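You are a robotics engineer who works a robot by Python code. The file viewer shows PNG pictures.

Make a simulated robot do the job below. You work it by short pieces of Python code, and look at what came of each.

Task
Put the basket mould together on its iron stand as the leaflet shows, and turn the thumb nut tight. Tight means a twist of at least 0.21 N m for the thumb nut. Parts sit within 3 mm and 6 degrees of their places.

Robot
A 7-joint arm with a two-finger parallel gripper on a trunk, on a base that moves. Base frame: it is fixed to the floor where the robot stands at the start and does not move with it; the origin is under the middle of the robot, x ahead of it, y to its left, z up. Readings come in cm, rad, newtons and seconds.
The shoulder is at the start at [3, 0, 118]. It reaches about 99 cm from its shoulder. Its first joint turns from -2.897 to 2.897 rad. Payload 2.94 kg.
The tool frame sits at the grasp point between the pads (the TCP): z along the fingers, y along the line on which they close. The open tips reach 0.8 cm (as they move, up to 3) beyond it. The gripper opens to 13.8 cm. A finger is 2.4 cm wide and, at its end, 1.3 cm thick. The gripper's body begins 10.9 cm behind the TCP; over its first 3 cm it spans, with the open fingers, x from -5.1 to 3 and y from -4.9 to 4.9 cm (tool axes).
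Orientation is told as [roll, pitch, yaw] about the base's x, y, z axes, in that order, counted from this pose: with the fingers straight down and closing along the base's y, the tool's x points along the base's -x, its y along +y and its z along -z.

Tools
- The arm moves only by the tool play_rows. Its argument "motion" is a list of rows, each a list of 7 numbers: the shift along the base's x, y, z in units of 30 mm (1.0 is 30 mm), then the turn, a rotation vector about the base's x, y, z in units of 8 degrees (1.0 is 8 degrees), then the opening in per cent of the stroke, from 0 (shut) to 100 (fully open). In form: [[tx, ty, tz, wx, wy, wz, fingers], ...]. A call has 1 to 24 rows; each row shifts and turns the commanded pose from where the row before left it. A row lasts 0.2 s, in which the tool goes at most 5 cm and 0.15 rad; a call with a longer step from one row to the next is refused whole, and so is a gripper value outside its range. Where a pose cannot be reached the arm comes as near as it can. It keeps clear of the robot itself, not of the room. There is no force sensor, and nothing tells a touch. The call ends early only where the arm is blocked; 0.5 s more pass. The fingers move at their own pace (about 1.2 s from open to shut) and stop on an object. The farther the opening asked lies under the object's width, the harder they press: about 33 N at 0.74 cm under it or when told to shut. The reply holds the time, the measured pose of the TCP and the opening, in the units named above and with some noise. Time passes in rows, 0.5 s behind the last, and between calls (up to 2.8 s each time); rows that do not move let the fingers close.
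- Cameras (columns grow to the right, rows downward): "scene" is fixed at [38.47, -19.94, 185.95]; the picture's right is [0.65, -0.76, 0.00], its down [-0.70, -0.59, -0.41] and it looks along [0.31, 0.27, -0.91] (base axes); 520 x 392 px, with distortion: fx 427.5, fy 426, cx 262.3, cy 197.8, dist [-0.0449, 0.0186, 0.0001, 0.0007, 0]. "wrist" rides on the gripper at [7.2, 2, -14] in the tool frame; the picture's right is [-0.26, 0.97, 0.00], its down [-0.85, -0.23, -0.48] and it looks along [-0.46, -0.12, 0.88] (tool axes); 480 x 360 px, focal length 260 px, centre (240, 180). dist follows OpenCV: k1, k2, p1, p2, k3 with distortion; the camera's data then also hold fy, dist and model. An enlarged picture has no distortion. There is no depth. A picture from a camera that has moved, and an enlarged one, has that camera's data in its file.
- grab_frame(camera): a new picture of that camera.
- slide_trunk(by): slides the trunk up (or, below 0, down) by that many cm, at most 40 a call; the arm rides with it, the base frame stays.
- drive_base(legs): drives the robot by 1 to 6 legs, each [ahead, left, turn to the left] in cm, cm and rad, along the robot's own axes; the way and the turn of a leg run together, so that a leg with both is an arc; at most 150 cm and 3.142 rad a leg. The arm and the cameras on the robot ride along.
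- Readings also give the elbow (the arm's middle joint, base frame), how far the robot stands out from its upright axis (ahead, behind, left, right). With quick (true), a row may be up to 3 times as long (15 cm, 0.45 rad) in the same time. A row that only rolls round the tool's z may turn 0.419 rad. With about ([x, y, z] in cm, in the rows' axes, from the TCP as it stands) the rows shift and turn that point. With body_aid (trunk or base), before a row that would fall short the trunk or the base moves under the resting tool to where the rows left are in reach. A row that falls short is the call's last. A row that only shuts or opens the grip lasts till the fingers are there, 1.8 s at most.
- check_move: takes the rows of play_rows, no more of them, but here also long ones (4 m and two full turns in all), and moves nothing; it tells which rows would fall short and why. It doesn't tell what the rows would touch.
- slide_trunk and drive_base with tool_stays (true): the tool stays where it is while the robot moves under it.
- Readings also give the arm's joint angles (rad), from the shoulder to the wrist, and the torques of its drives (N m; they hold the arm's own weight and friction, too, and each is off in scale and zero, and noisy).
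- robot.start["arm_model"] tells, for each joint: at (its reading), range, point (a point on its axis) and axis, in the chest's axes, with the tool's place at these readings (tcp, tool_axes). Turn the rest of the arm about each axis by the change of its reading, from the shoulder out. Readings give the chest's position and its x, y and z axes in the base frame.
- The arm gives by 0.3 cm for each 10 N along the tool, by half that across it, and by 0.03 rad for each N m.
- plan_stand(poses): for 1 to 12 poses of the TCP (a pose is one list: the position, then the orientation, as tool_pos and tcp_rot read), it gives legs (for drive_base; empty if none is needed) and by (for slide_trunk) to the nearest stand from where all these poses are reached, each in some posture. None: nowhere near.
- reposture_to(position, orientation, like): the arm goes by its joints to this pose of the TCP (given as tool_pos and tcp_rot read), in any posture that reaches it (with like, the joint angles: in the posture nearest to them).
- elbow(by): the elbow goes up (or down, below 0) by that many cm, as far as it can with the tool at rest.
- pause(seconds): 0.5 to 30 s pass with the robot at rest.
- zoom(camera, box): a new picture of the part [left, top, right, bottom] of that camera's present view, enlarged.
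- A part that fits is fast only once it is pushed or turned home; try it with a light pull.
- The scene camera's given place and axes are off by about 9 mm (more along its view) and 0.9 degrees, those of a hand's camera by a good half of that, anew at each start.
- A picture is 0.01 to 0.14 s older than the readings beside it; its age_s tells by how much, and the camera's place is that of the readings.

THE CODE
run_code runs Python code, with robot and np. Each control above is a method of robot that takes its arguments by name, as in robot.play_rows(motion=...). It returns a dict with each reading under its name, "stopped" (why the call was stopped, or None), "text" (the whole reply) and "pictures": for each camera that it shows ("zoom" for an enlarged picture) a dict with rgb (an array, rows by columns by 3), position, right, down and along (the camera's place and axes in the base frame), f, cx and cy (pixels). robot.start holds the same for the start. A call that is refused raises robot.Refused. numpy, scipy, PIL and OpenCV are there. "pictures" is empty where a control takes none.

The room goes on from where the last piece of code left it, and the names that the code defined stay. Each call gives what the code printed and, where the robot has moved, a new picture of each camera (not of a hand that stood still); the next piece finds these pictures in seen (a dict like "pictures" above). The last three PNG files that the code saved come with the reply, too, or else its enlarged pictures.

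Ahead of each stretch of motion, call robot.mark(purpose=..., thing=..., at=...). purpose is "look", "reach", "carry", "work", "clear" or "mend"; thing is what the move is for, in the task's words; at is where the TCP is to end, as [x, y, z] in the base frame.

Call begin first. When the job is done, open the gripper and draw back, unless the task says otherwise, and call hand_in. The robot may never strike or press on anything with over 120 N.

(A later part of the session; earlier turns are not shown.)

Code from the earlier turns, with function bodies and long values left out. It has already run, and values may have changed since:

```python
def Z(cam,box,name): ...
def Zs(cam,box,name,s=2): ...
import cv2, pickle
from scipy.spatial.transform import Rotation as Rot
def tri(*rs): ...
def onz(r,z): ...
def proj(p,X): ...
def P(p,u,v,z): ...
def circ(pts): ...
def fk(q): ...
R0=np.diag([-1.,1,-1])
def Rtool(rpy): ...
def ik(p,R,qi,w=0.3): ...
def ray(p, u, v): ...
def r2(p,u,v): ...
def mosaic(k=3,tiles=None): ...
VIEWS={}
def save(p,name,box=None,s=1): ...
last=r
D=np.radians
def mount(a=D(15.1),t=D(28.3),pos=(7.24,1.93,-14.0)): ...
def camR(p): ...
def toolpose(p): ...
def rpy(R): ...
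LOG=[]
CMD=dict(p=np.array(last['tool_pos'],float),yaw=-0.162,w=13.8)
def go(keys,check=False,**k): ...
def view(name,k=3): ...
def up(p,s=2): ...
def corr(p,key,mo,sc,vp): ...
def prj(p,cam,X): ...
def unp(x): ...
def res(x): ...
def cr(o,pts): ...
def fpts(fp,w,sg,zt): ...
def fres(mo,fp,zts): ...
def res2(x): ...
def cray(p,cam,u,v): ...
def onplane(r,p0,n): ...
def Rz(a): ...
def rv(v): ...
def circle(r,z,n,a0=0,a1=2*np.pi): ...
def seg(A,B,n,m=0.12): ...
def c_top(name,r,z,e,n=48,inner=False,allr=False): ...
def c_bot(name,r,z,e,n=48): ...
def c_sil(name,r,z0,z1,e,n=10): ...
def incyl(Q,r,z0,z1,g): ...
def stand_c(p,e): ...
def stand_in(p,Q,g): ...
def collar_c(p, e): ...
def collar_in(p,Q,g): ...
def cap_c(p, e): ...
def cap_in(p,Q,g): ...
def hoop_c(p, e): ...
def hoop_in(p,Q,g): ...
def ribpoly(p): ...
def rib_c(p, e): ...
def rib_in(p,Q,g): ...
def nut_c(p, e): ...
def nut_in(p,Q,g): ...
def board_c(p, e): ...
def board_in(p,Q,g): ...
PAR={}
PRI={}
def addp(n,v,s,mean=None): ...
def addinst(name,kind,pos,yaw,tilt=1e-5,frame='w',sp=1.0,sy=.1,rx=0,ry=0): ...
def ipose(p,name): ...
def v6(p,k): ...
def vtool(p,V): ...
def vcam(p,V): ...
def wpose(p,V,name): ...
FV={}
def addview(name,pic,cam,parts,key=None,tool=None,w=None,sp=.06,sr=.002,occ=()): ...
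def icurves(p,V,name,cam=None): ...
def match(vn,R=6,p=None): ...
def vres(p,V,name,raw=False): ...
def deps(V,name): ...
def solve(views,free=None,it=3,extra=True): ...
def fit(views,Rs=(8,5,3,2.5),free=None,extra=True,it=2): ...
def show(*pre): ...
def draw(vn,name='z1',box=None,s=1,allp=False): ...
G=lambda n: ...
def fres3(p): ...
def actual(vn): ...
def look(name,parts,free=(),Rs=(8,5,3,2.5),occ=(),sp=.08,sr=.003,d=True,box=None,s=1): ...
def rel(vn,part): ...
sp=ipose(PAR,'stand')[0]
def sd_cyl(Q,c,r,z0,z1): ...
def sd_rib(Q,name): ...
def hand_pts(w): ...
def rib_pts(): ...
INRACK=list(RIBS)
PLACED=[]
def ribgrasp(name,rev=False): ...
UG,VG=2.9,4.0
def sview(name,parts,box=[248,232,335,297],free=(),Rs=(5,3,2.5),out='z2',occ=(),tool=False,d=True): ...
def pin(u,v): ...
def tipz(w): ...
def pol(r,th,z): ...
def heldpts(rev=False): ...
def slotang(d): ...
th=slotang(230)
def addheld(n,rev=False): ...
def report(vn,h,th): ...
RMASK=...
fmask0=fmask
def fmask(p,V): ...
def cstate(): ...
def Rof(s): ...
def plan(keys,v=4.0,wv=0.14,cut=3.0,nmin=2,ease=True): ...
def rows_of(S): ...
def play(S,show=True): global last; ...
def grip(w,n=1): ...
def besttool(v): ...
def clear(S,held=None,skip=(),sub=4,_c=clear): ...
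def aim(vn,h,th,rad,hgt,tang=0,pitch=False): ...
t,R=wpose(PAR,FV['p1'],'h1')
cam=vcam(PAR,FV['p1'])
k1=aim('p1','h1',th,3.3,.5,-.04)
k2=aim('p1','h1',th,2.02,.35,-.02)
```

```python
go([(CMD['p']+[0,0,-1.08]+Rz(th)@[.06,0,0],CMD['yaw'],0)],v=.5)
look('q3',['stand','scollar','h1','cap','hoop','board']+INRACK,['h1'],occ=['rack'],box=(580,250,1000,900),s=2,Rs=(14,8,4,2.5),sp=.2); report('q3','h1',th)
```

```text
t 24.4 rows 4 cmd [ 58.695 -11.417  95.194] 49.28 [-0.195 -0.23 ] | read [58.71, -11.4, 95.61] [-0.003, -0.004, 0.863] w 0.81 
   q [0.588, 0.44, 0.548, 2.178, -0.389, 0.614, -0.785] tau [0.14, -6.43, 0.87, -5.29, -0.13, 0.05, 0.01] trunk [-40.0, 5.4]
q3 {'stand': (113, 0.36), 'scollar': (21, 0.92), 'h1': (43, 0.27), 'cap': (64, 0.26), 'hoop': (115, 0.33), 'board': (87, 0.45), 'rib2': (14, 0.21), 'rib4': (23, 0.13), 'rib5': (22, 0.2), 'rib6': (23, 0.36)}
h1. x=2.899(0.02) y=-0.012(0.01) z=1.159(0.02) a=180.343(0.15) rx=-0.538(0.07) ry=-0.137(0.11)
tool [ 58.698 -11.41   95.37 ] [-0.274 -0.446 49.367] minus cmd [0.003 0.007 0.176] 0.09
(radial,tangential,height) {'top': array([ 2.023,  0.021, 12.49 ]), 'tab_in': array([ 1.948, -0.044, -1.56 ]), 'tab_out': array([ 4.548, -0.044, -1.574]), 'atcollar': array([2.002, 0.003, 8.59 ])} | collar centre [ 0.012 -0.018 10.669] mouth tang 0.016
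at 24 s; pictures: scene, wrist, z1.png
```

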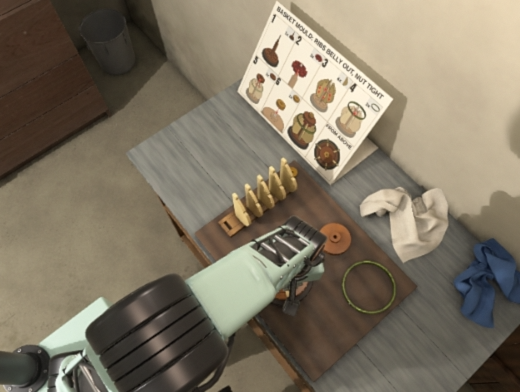

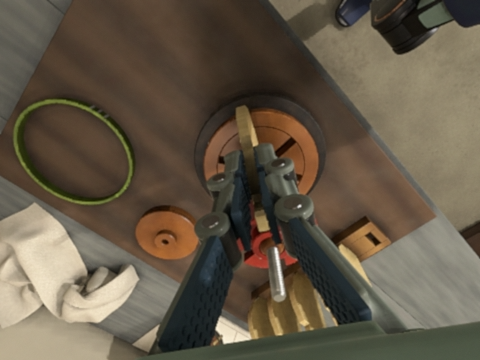

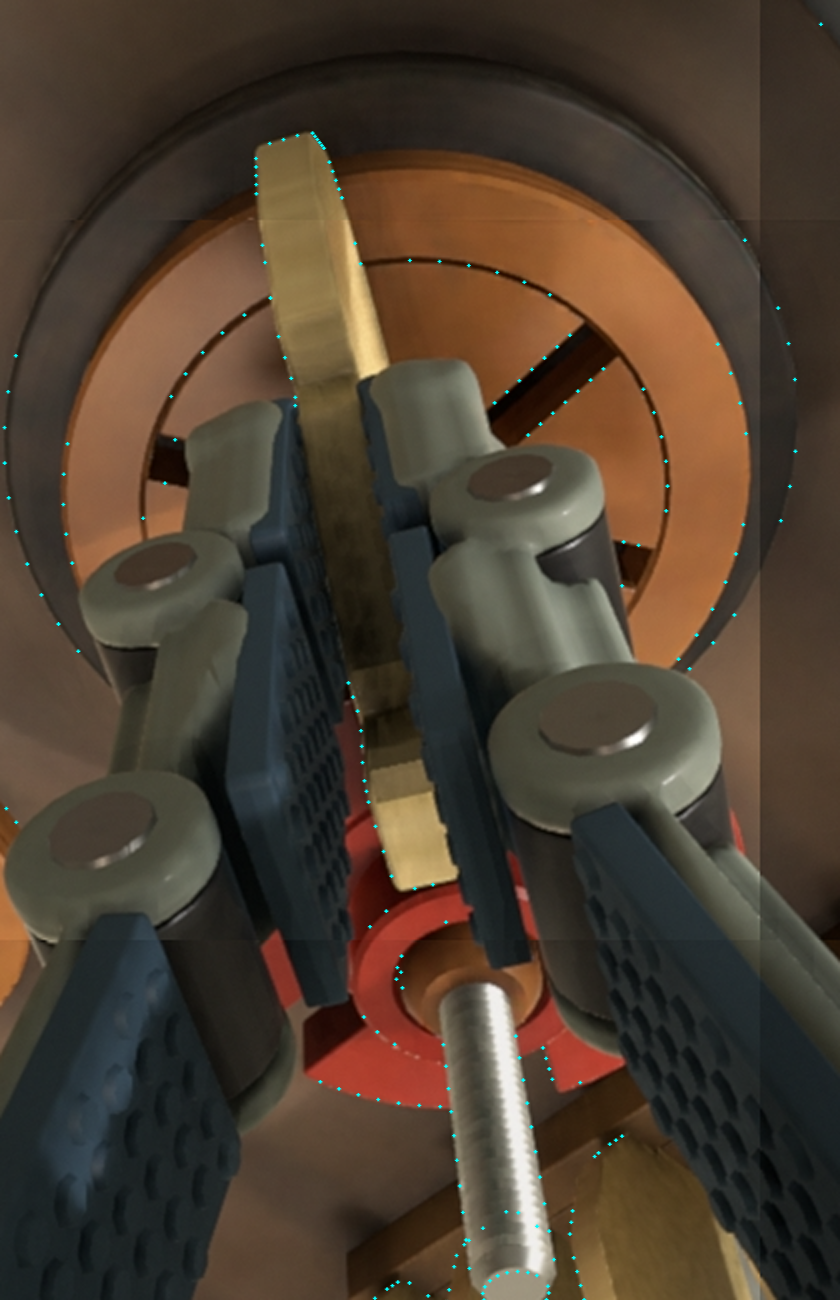

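```python
def placed(n,th):
    addinst(n,'rib',pol(2.0,th,sp[2]+12.5),th,tilt=D(.7),sp=.12,sy=D(2)); PLACED.append(n)
placed('s1',th)
def fetch(k,keys,rev=False,cut=3.0,dry=False,ya=None,off=np.array([0,.09,.04])):
    g,y_=ribgrasp(f'rib{k}',rev); ya=y_ if ya is None else ya; g=g-off
    ks=keys+[(np.r_[g[:2],102.3],ya,1.8,np.zeros(2)),(g,ya,1.8)]
    if dry:
        w=CMD['w']; CMD['w']=1.8; S=plan(ks,cut=cut,v=3.8); print(len(S),clear(S)); CMD['w']=w; return
    robot.mark(purpose='clear',thing=f'rib {k-1}',at=[float(x) for x in keys[0][0]])
    grip(1.8)
    robot.mark(purpose='reach',thing=f'rib {k}',at=[float(x) for x in g])
    go(ks,cut=cut,v=3.8,check=True); grip(0)
    INRACK.remove(f'rib{k}'); h=f'h{k}'; addheld(h,rev)
    look(f'r{k}g',['stand',h,'cap','board']+INRACK,[h],occ=['rack'],Rs=(6,3,2.5))
    t,R=wpose(PAR,FV[f'r{k}g'],h); print('gripped',t,np.degrees(Rot.from_matrix(R).as_euler('xyz')),'was',ipose(PAR,f'rib{k}')[0])
    tt,Rt=vtool(PAR,FV[f'r{k}g']); Rt=Rt@R0; t0,Rr=ipose(PAR,f'rib{k}'); q=(t0-tt)@Rt; e=Rot.from_matrix(Rz(PAR[h+'.a']).T@Rt.T@Rz(PAR[f'rib{k}.a'])).as_rotvec()
    PRI[h+'.x']=(q[0],.03); PRI[h+'.z']=(q[2],.03); PRI[h+'.ry']=(e[1],D(.15)); print('expected in hand',q,np.degrees(e))
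keys=[(np.r_[CMD['p'][:2],105],CMD['yaw'],1.8),(np.array([62.3,-3,105]),D(63),1.8)]
fetch(2,keys,dry=True)
```

```text
12 [(0.3, 'collar'), (0.3, 'collar'), (1.5, 's1'), (1.8, 'post'), (2.0, 'post'), (2.8, 'post'), (6.0, 'post'), (5.7, 'rib2'), (2.8, 'rib2'), (0.6, 'rib2'), (0.5, 'rib2'), (0.3, 'rib3')]
at 24 s; pictures: none, as the robot has not moved
```

```python
fetch(2,keys)
def scheck(name,free,box=[240,228,334,299]):
    sview(name,['stand','scollar']+PLACED,free=free,box=box)
    for n in PLACED:
        t,R=ipose(PAR,n); a=slotang(np.degrees(PAR[n+'.a'])); print(n,'top',(t-sp)@Rz(a),'foot',(t+R@[0,0,-14]-sp)@Rz(a),'yaw err',round(np.degrees(PAR[n+'.a']-a),2))
    print('collar',ipose(PAR,'scollar')[0]-sp,np.degrees(PAR['scollar.a']-PAR['stand.a']))
PRI['scollar.z']=(sp[2]+10.71,.02); PRI['scollar.rx']=PRI['scollar.ry']=(0,D(.1))
scheck('Sc1',['scollar','s1'])
```

```text
t 25.2 rows 1 cmd [ 58.695 -11.417  95.194] 49.28 [-0.195 -0.23 ] | read [58.69, -11.39, 95.49] [-0.003, -0.004, 0.863] w 1.81 
   q [0.586, 0.442, 0.545, 2.18, -0.391, 0.609, -0.784] tau [0.69, -8.1, 1.66, -7.19, 0.07, 0.08, -0.1] trunk [-40.0, 5.4]
t 28.1 rows 12 cmd [66.091  9.351 93.77 ] 79.87 [0. 0.] | read [66.08, 9.4, 93.83] [0.002, 0.002, 1.398] w 1.81 
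   q [0.119, 0.658, 0.646, 1.929, -0.572, 0.749, -0.7] tau [0.91, -9.94, 3.27, -7.04, 0.02, -0.08, 0.02] trunk [-40.0, 5.4]
t 28.8 rows 1 cmd [66.091  9.351 93.77 ] 79.87 [0. 0.] | read [66.12, 9.36, 93.82] [0.002, 0.002, 1.398] w 0.81 
   q [0.12, 0.658, 0.644, 1.927, -0.572, 0.749, -0.7] tau [0.58, -9.91, 3.0, -7.35, 0.04, 0.01, -0.08] trunk [-40.0, 5.4]
r2g {'h2': (46, 0.19), 'cap': (7, 0.38), 'board': (28, 0.27), 'rib3': (34, 0.2), 'rib4': (68, 0.23), 'rib5': (57, 0.25), 'rib6': (52, 0.2)}
h2. x=3.027(0.07) y=-0.007(0.01) z=1.207(0.09) a=180.323(0.15) rx=-0.523(0.08) ry=-0.238(0.41)
tool [66.113  9.394 93.723] [ 0.008  0.112 80.077] minus cmd [ 0.022  0.043 -0.048] 0.21
gripped [66.643 12.377 94.924] [ -0.531  -0.35  -99.599] was [66.602 12.295 94.968]
expected in hand [2.94  0.019 1.251] [ 0.008  0.112 -0.534]
Sc1 {'stand': (178, 0.34), 'scollar': (104, 0.62), 's1': (36, 0.32)}
scollar. x=61.850(0.01) y=-7.619(0.01) z=94.773(0.02) a=-8.829(0.17) rx=0.024(0.10) ry=-0.022(0.10)
s1. x=60.508(0.04) y=-9.304(0.04) z=96.528(0.12) a=229.369(0.26) rx=-0.124(0.10) ry=0.212(0.42)
s1 top [ 2.136  0.016 12.466] foot [ 2.084 -0.014 -1.534] yaw err -0.35
collar [-0.027  0.044 10.711] 1.4471199286933898
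at 29 s; pictures: scene, wrist, z1.png, z2.png
```

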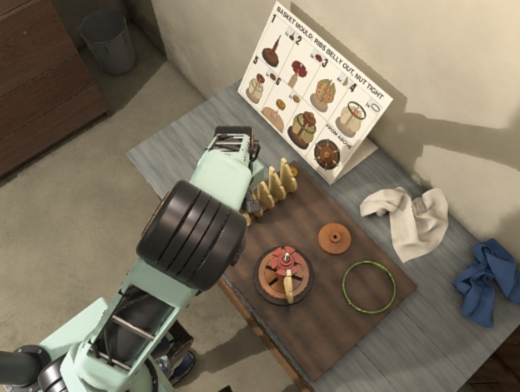

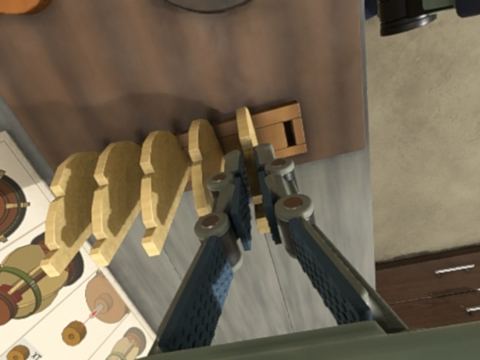

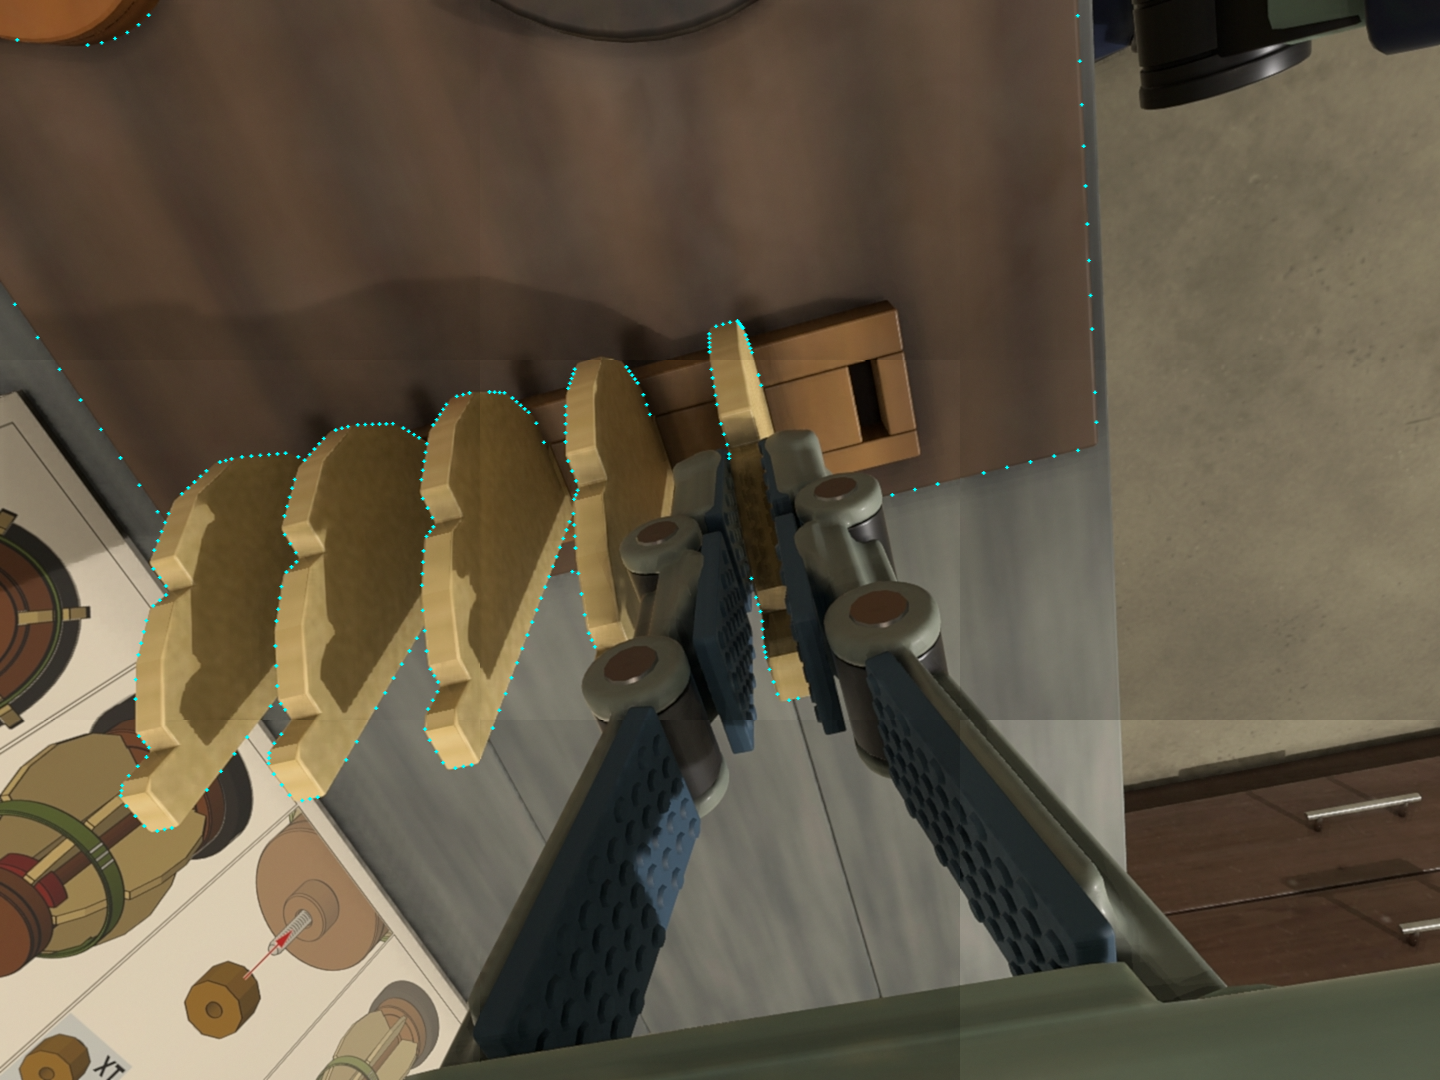

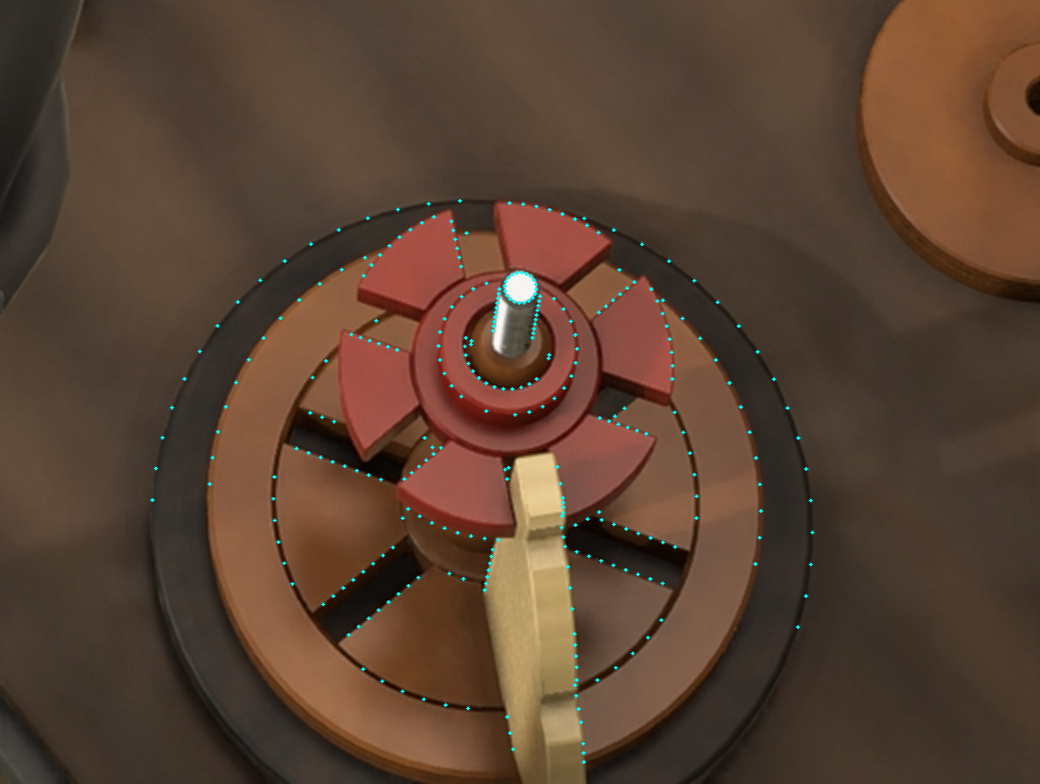

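```python
def mouth(th):
    cc=(ipose(PAR,'scollar')[0]-sp)@Rz(th); da=(PAR['scollar.a']-th+np.pi/6)%(np.pi/3)-np.pi/6
    return cc[1]+3.3*da,cc[1]+2.0*da,cc[0]
def prepose(h,th,rev=False):
    t,R=ipose(PAR,h); ye=(th if rev else th-np.pi); ye=ye-((PAR[h+'.a']-(0 if rev else np.pi)))
    Rs=Rz(th); e=-PAR[h+'.rx']*Rs[:,0]
    Rt=rv(e)@Rz(ye); foot=Rt@(t+R@[0,0,PAR['b_h']])
    return sp+Rs@[3.85,mouth(th)[0],.55]-foot-[0,0,.03],ye,0,e[:2]
def carry(k,th,via,rev=False,dry=False,cut=2.8,lift=5.8):
    h=f'h{k}'; kp=prepose(h,th,rev); g=CMD['p'].copy()
    ks=[(g+[0,0,lift],CMD['yaw'],0)]+via+[(kp[0]+Rz(th)@[.7,0,.9],kp[1],0,kp[3]),kp]
    S=plan(ks,cut=cut,v=3.3)
    if dry: print(len(S),np.degrees(kp[1]),clear(S,heldpts(rev)),robot.check_move(motion=rows_of(S[:24]))['text']); return
    robot.mark(purpose='carry',thing=f'rib {k}',at=[float(x) for x in pol(2.0+UG,th,95.3)])
    play(S)
    look(f'p{k}',['stand','scollar',h,'cap','hoop','board']+INRACK+PLACED,[h],occ=['rack'],Rs=(10,6,3,2.5)); report(f'p{k}',h,th)
addinst('stand2','stand',sp,PAR['stand.a'],sp=.3); PRI['stand2.z']=(sp[2],.01)
sview('Sx',['stand2'],free=['stand2'],occ=['scollar','s1'],box=[240,228,334,299],d=False); print(ipose(PAR,'stand2')[0]-sp,np.degrees(PAR['stand2.a']-PAR['stand.a']))
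th=slotang(290); print(mouth(th))
via=[(pol(11,D(48),99.3),D(86),0),(pol(9,D(-10),99),D(98),0)]
carry(2,th,via,dry=True)
```

```text
Sx {'stand2': (179, 0.23)}
stand2. x=61.886(0.01) y=-7.659(0.01) z=84.062(0.01) a=-10.399(0.11)
[0.009 0.005 0.   ] -0.12340151427539436
(np.float64(0.07299702210562313), np.float64(0.04016291245062028), np.float64(-0.0506676496616145))
12 109.40180614827833 [(0.0, 'rack'), (0.8, 'rack'), (1.5, 'rib3'), (0.2, 'rib3'), (0.0, 'rib3'), (2.8, 'rib3'), (3.0, 'base'), (2.7, 'base'), (1.8, 'base'), (0.9, 'collar'), (0.8, 'collar'), (0.5, 'base')] every row is in reach
at 29 s; pictures: scene, wrist, 221_zoom.png
```

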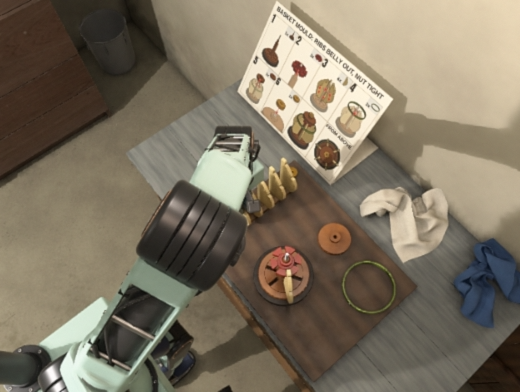

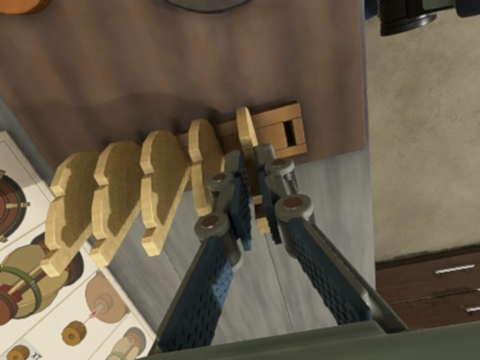

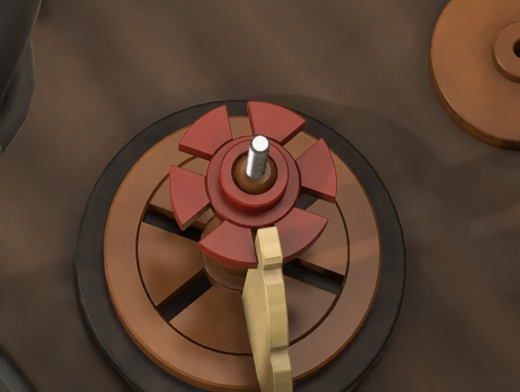

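```python
g=CMD['p'].copy(); er=Rz(D(-100.25))[:,0]
via=[(np.r_[(g+7.5*er)[:2]+[.5,0],99.4],D(84),0),(pol(8.6,D(20),99.2),D(95),0),(pol(8.4,D(-30),99),D(103),0)]
carry(2,th,via,dry=True)
```

```text
12 109.40180614827833 [(0.0, 'rack'), (0.8, 'rack'), (2.4, 'rib3'), (2.7, 'rib3'), (2.5, 'rib3'), (2.9, 'collar'), (2.7, 'base'), (2.3, 'base'), (2.0, 'base'), (1.3, 'collar'), (1.0, 'collar'), (0.5, 'base')] every row is in reach
at 29 s; pictures: scene, wrist
```

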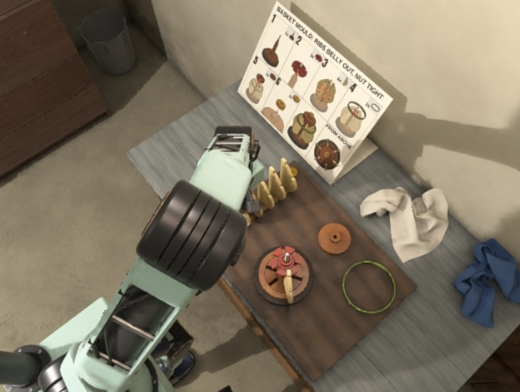

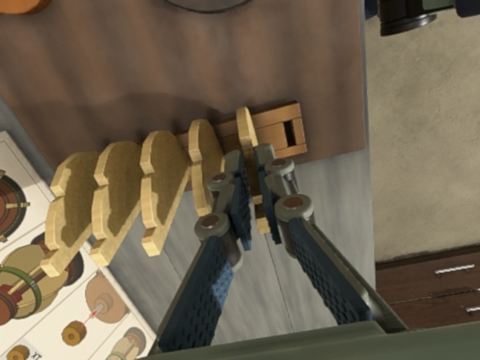

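```python
carry(2,th,via); print(mouth(th))
```

```text
t 31.7 rows 12 cmd [ 64.234 -14.062  97.424] 109.4 [ 0.176 -0.492] | read [64.31, -14.13, 97.56] [-0.007, 0.003, 1.907] w 0.81 
   q [0.799, 0.613, 0.834, 1.962, -0.614, 0.831, -1.693] tau [0.85, -8.98, 3.89, -7.44, 0.08, -0.15, -0.12] trunk [-40.0, 5.4]
p2 {'stand': (62, 0.33), 'scollar': (21, 1.44), 'h2': (52, 0.33), 'cap': (100, 0.3), 'hoop': (35, 0.33), 'board': (77, 0.32), 'rib4': (51, 0.39), 'rib5': (65, 0.17), 'rib6': (70, 0.21), 's1': (27, 0.52)}
h2. x=2.966(0.02) y=0.025(0.01) z=1.286(0.02) a=180.352(0.11) rx=-0.279(0.05) ry=0.045(0.11)
tool [ 64.187 -14.133  97.467] [ -0.548   0.099 109.175] minus cmd [-0.047 -0.07   0.043] -0.23
(radial,tangential,height) {'top': array([ 3.901, -0.018, 14.686]), 'tab_in': array([3.915, 0.048, 0.636]), 'tab_out': array([6.515, 0.039, 0.639]), 'atcollar': array([ 3.905,  0.   , 10.786])} | collar centre [-0.051 -0.01  10.711] mouth tang 0.075
(np.float64(0.07299702210562313), np.float64(0.04016291245062028), np.float64(-0.0506676496616145))
at 32 s; pictures: scene, wrist, z1.png
```

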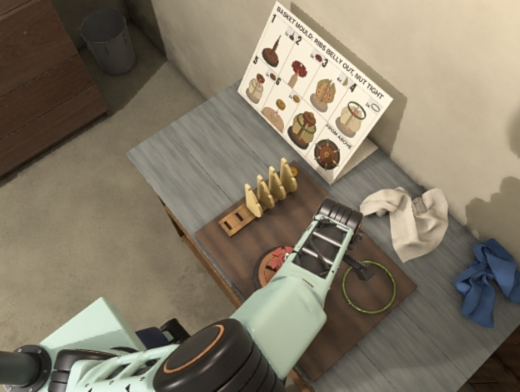

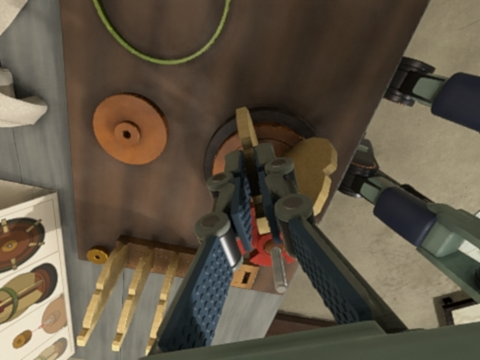

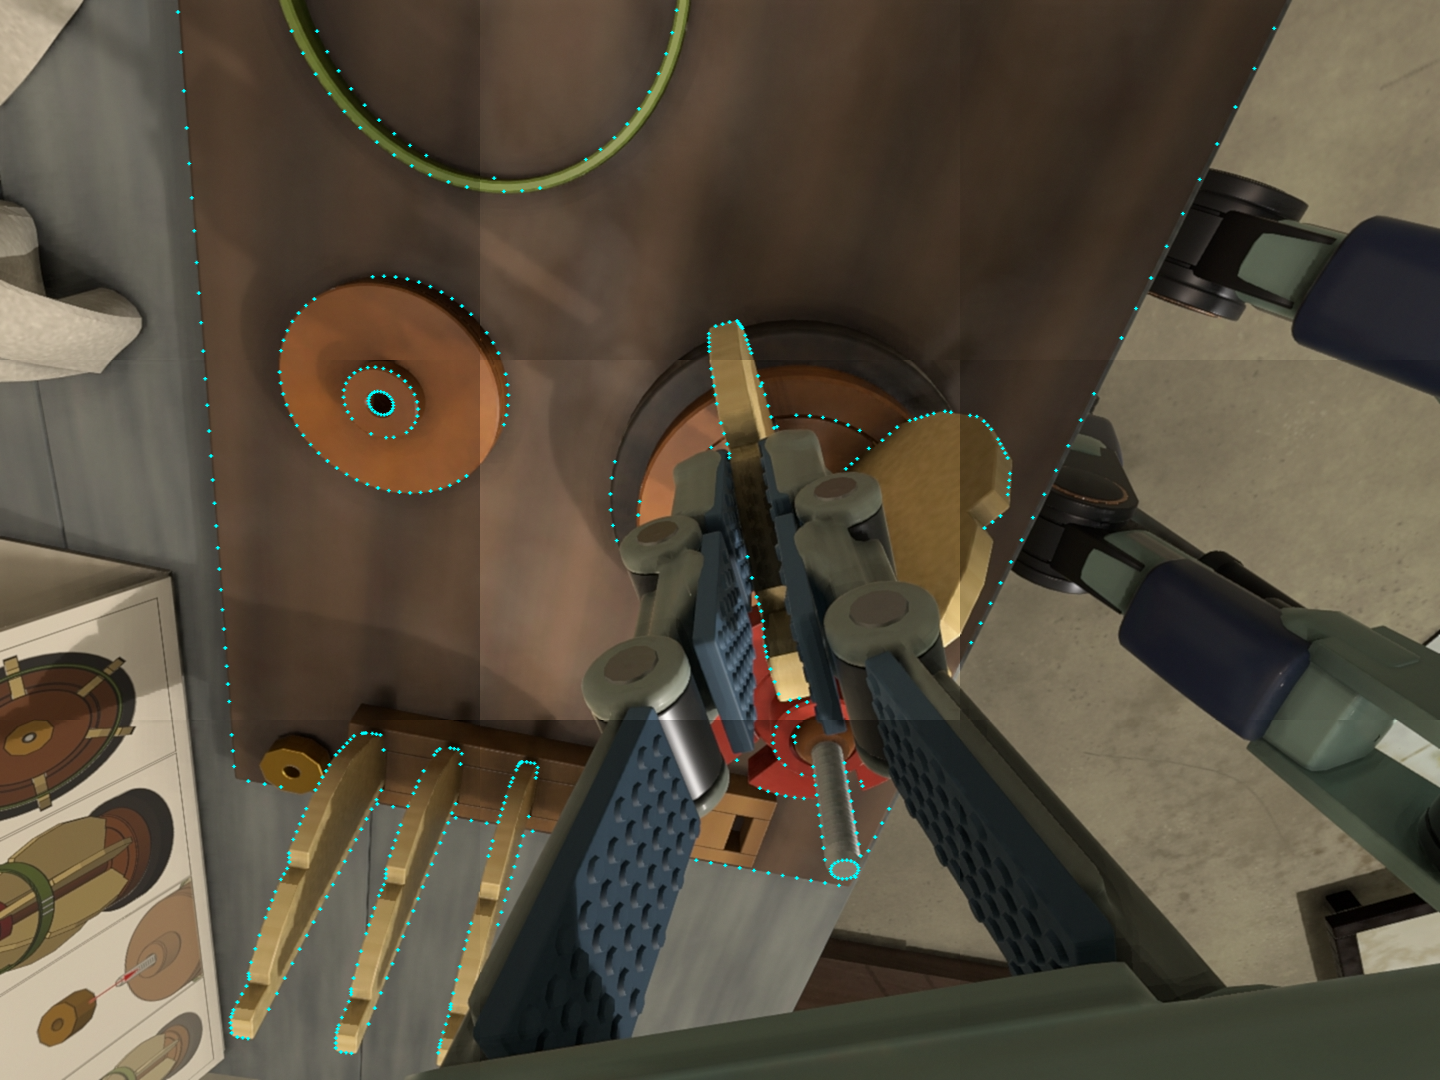

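```python
def slidein(k,th):
    h=f'h{k}'; m=mouth(th)
    k1=aim(f'p{k}',h,th,3.25,.5,m[0]*.85); k2=aim(f'p{k}',h,th,2.04,.3,m[0]*.2)
    go([k1,k2],v=.8,cut=.2)
    look(f'q{k}a',['stand','scollar',h,'cap','hoop','board']+INRACK+PLACED,[h],occ=['rack'],box=(580,280,1040,900),s=1.8); return report(f'q{k}a',h,th)[0]
def seat(k,th,o,depth=-1.68):
    h=f'h{k}'; Rs=Rz(th); tg=(o['tab_in'][1]+o['tab_out'][1])/2; d=Rs@[2.02-o['tab_in'][0],-tg,0]; p=CMD['p']+d
    go([(p+[0,0,-.2],CMD['yaw'],0),(p+[0,0,depth-o['tab_in'][2]],CMD['yaw'],0)],v=.5,cut=.05)
    look(f'q{k}b',['stand','scollar',h,'cap','hoop','board']+INRACK+PLACED,[h],occ=['rack'],box=(580,280,1040,900),s=1.8,Rs=(14,8,4,2.5),sp=.2); return report(f'q{k}b',h,th)[0]
o=slidein(2,th)
```

```text
t 32.8 rows 4 cmd [ 63.636 -12.285  97.088] 109.6 [ 0.086 -0.239] | read [63.45, -12.37, 97.15] [-0.008, 0.002, 1.914] w 0.81 
   q [0.773, 0.6, 0.834, 2.0, -0.618, 0.805, -1.656] tau [1.05, -8.84, 3.62, -7.38, 0.13, -0.02, -0.15] trunk [-40.0, 5.4]
q2a {'stand': (79, 0.35), 'scollar': (10, 1.07), 'h2': (51, 0.26), 'cap': (83, 0.32), 'hoop': (32, 0.76), 'board': (73, 0.38), 'rib4': (61, 0.23), 'rib5': (60, 0.2), 'rib6': (66, 0.22), 's1': (21, 1.67)}
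h2. x=2.967(0.02) y=0.007(0.01) z=1.279(0.02) a=180.388(0.11) rx=-0.397(0.05) ry=0.068(0.11)
tool [ 63.642 -12.321  97.03 ] [ -0.511   0.042 109.672] minus cmd [ 0.006 -0.036 -0.058] 0.07
(radial,tangential,height) {'top': array([ 2.012,  0.074, 14.245]), 'tab_in': array([2.006, 0.102, 0.195]), 'tab_out': array([4.606, 0.118, 0.194]), 'atcollar': array([ 2.01 ,  0.082, 10.345])} | collar centre [-0.051 -0.01  10.711] mouth tang 0.075
at 33 s; pictures: scene, wrist, z1.png
```

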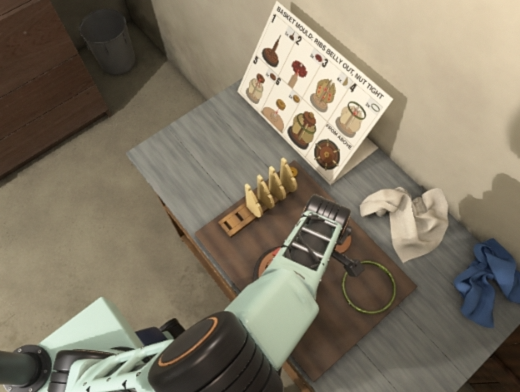

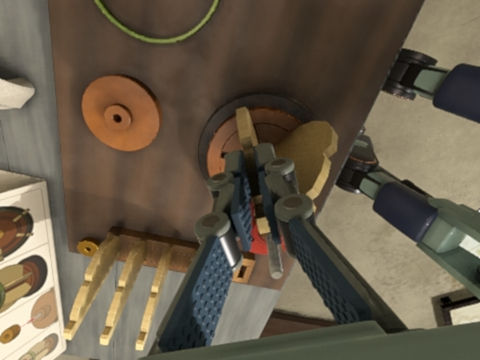

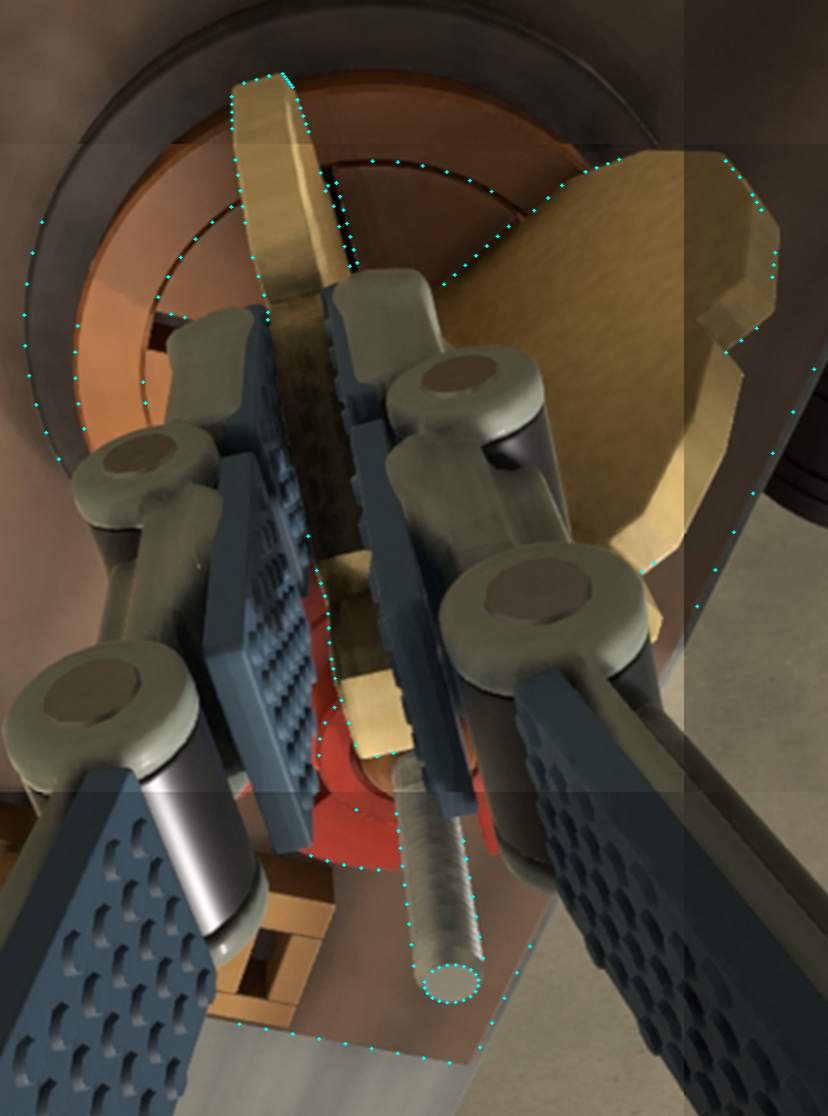

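```python
def nudge(k,th,o,name,gain=1.0):
    h=f'h{k}'; tg=(o['tab_in'][1]+o['tab_out'][1])/2; d=Rz(th)@[2.02-o['tab_in'][0],-tg*gain,0]
    s=cstate(); s[:3]+=d; play([s])
    look(name,['stand','scollar',h,'cap','hoop','board']+INRACK+PLACED,[h],occ=['rack'],box=(580,280,1040,900),s=1.8,Rs=(5,3,2.5)); return report(name,h,th)[0]
o=nudge(2,th,o,'q2n')
```

```text
t 33.3 rows 1 cmd [ 63.537 -12.335  97.088] 109.6 [ 0.086 -0.239] | read [63.42, -12.19, 97.15] [-0.01, 0.004, 1.914] w 0.81 
   q [0.777, 0.597, 0.836, 2.007, -0.616, 0.801, -1.656] tau [0.79, -8.8, 3.55, -7.49, 0.03, -0.06, -0.01] trunk [-40.0, 5.4]
q2n {'stand': (72, 0.24), 'scollar': (6, 0.35), 'h2': (50, 0.24), 'cap': (83, 0.29), 'hoop': (33, 0.85), 'board': (73, 0.42), 'rib3': (6, 0.75), 'rib4': (61, 0.3), 'rib5': (59, 0.21), 'rib6': (65, 0.21), 's1': (20, 1.18)}
h2. x=2.965(0.02) y=-0.017(0.01) z=1.276(0.02) a=180.119(0.10) rx=-0.376(0.05) ry=0.073(0.11)
tool [ 63.467 -12.308  97.026] [ -0.533   0.026 109.646] minus cmd [-0.07   0.027 -0.061] 0.05
(radial,tangential,height) {'top': array([ 1.943, -0.061, 14.24 ]), 'tab_in': array([ 1.932, -0.023,  0.19 ]), 'tab_out': array([ 4.532, -0.021,  0.188]), 'atcollar': array([ 1.94 , -0.051, 10.34 ])} | collar centre [-0.051 -0.01  10.711] mouth tang 0.075
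at 33 s; pictures: scene, wrist, z1.png
```

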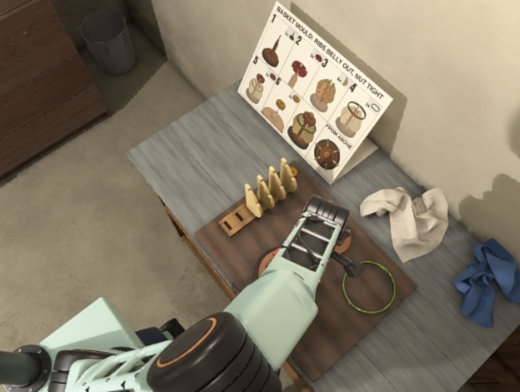

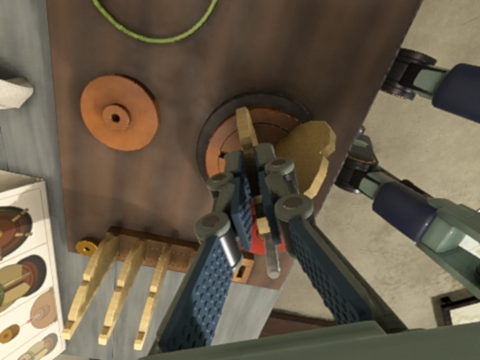

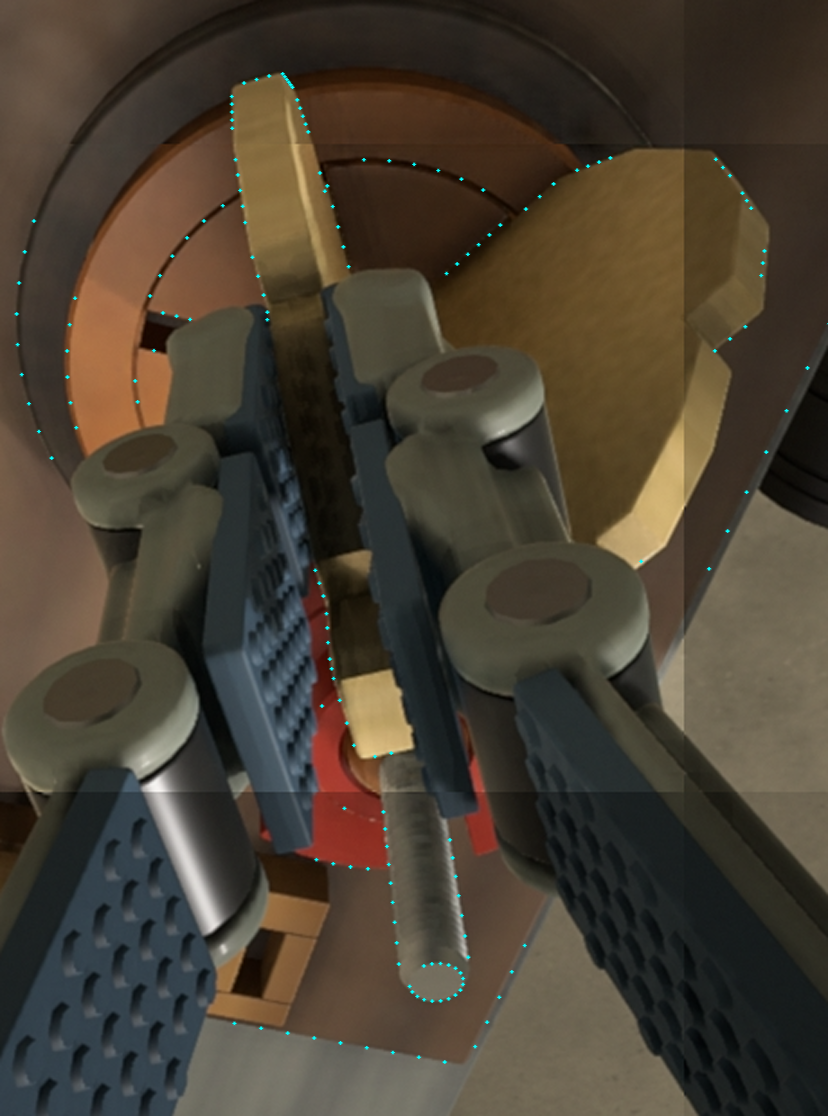

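```python
o=seat(2,th,o)
```

```text
t 34.7 rows 6 cmd [ 63.587 -12.41   95.218] 109.6 [ 0.086 -0.239] | read [63.62, -12.42, 95.32] [-0.008, 0.002, 1.914] w 0.81 
   q [0.749, 0.63, 0.801, 2.009, -0.651, 0.768, -1.634] tau [-0.21, -7.97, 3.14, -6.77, 0.06, -0.04, -0.09] trunk [-40.0, 5.4]
q2b {'stand': (79, 0.54), 'scollar': (18, 1.1), 'h2': (45, 0.25), 'cap': (89, 0.31), 'hoop': (30, 0.77), 'board': (72, 0.61), 'rib4': (51, 0.29), 'rib5': (60, 0.38), 'rib6': (67, 0.33), 's1': (29, 0.78)}
h2. x=2.966(0.02) y=-0.021(0.01) z=1.282(0.02) a=180.153(0.14) rx=-0.425(0.07) ry=0.059(0.11)
tool [ 63.561 -12.414  95.264] [ -0.577   0.034 109.593] minus cmd [-0.026 -0.003  0.045] -0.01
(radial,tangential,height) {'top': array([ 2.073, -0.003, 12.483]), 'tab_in': array([ 2.067,  0.035, -1.567]), 'tab_out': array([ 4.667,  0.036, -1.568]), 'atcollar': array([2.071, 0.008, 8.583])} | collar centre [-0.051 -0.01  10.711] mouth tang 0.075
at 35 s; pictures: scene, wrist, z1.png
```

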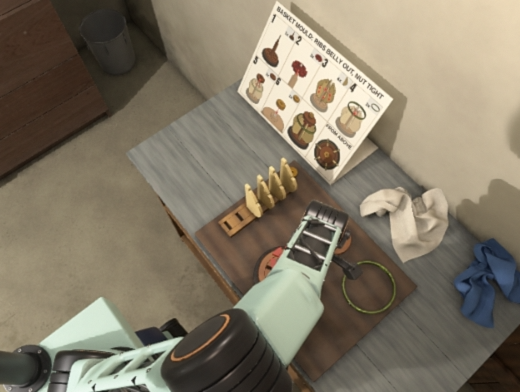

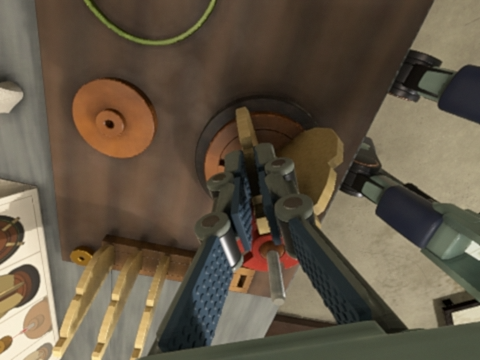

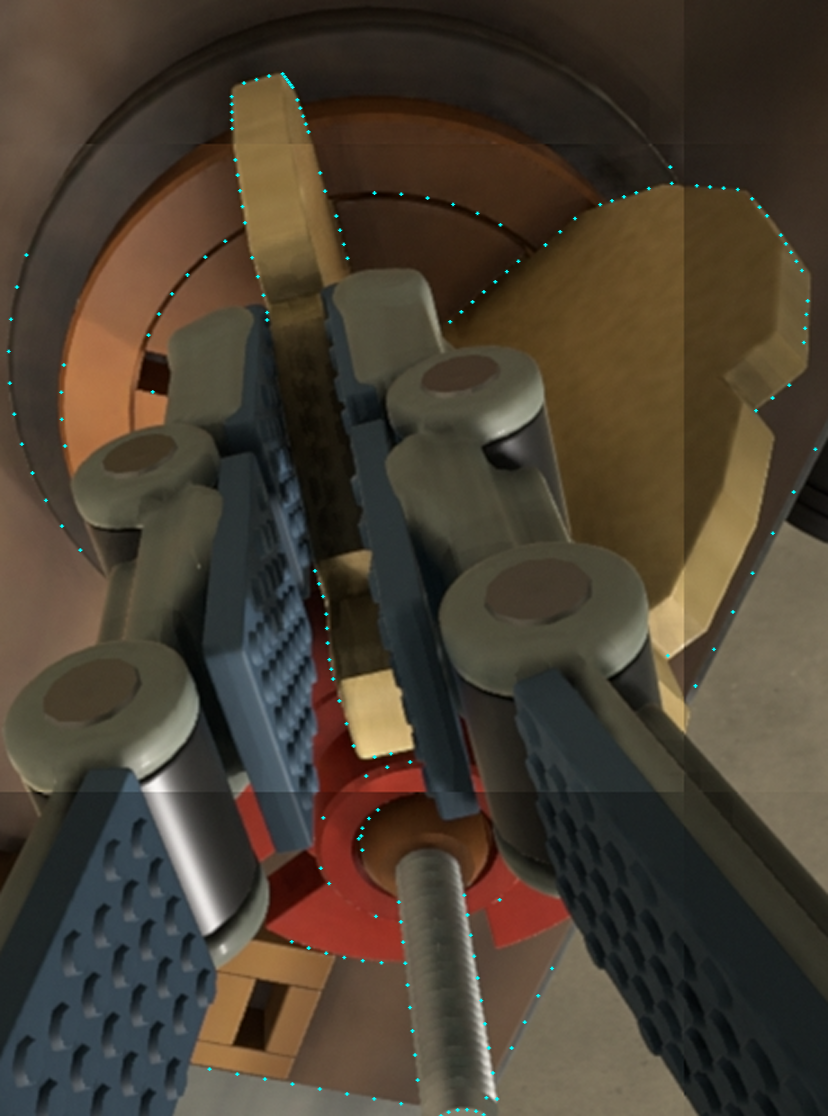

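```python
placed('s2',th)
keys=[(np.r_[CMD['p'][:2],104.6],CMD['yaw'],1.8),(np.array([66.8,-2,104.6]),D(95),1.8)]
fetch(3,keys,dry=True); fetch(3,keys)
scheck('Sc2',['scollar']+PLACED)
```

```text
12 [(0.4, 'collar'), (0.4, 'collar'), (1.5, 's2'), (1.5, 'post'), (1.8, 'post'), (3.1, 'post'), (6.2, 'post'), (5.5, 'rib3'), (2.7, 'rib3'), (0.6, 'rib3'), (0.5, 'rib3'), (0.3, 'rib4')]
t 35.3 rows 1 cmd [ 63.587 -12.41   95.218] 109.6 [ 0.086 -0.239] | read [63.61, -12.39, 95.18] [-0.008, 0.002, 1.914] w 1.79 
   q [0.747, 0.632, 0.798, 2.009, -0.653, 0.766, -1.632] tau [0.33, -8.58, 3.28, -6.96, 0.04, -0.12, -0.09] trunk [-40.0, 5.4]
t 38.3 rows 12 cmd [69.839  8.673 93.77 ] 79.82 [0. 0.] | read [69.85, 8.7, 93.79] [0.002, 0.001, 1.389] w 1.79 
   q [0.138, 0.738, 0.665, 1.792, -0.6, 0.826, -0.728] tau [0.96, -10.88, 3.35, -7.53, 0.0, -0.08, -0.04] trunk [-40.0, 5.4]
t 39.1 rows 1 cmd [69.839  8.673 93.77 ] 79.82 [0. 0.] | read [69.84, 8.67, 93.79] [0.002, 0.001, 1.389] w 0.8 
   q [0.138, 0.738, 0.663, 1.794, -0.6, 0.826, -0.728] tau [0.51, -10.79, 3.34, -7.74, 0.03, 0.02, -0.04] trunk [-40.0, 5.4]
r3g {'h3': (46, 0.23), 'board': (38, 0.38), 'rib4': (34, 0.27), 'rib5': (66, 0.15), 'rib6': (59, 0.2)}
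h3. x=3.011(0.07) y=-0.005(0.01) z=1.206(0.09) a=180.346(0.15) rx=-0.516(0.08) ry=-0.324(0.41)
tool [69.884  8.696 93.713] [ 0.078  0.04  79.63 ] minus cmd [ 0.045  0.023 -0.057] -0.19
gripped [70.432 11.657 94.917] [  -0.594   -0.363 -100.022] was [70.352 11.617 94.967]
expected in hand [2.957 0.068 1.256] [ 0.079  0.04  -0.158]
Sc2 {'stand': (150, 0.26), 'scollar': (108, 0.53), 's1': (43, 0.29), 's2': (55, 0.28)}
scollar. x=61.871(0.01) y=-7.637(0.01) z=94.771(0.02) a=-9.502(0.15) rx=0.004(0.10) ry=0.006(0.10)
s1. x=60.415(0.03) y=-9.403(0.02) z=96.507(0.12) a=229.576(0.24) rx=-0.180(0.10) ry=0.612(0.32)
s2. x=62.587(0.03) y=-9.623(0.02) z=96.606(0.11) a=290.075(0.28) rx=-0.025(0.11) ry=-0.404(0.16)
s1 top [ 2.272  0.01  12.445] foot [ 2.122 -0.034 -1.554] yaw err -0.15
s2 top [ 2.084  0.008 12.544] foot [ 2.183  0.002 -1.455] yaw err 0.35
collar [-0.006  0.026 10.709] 0.7737888486650778
at 39 s; pictures: scene, wrist, z1.png, z2.png
```

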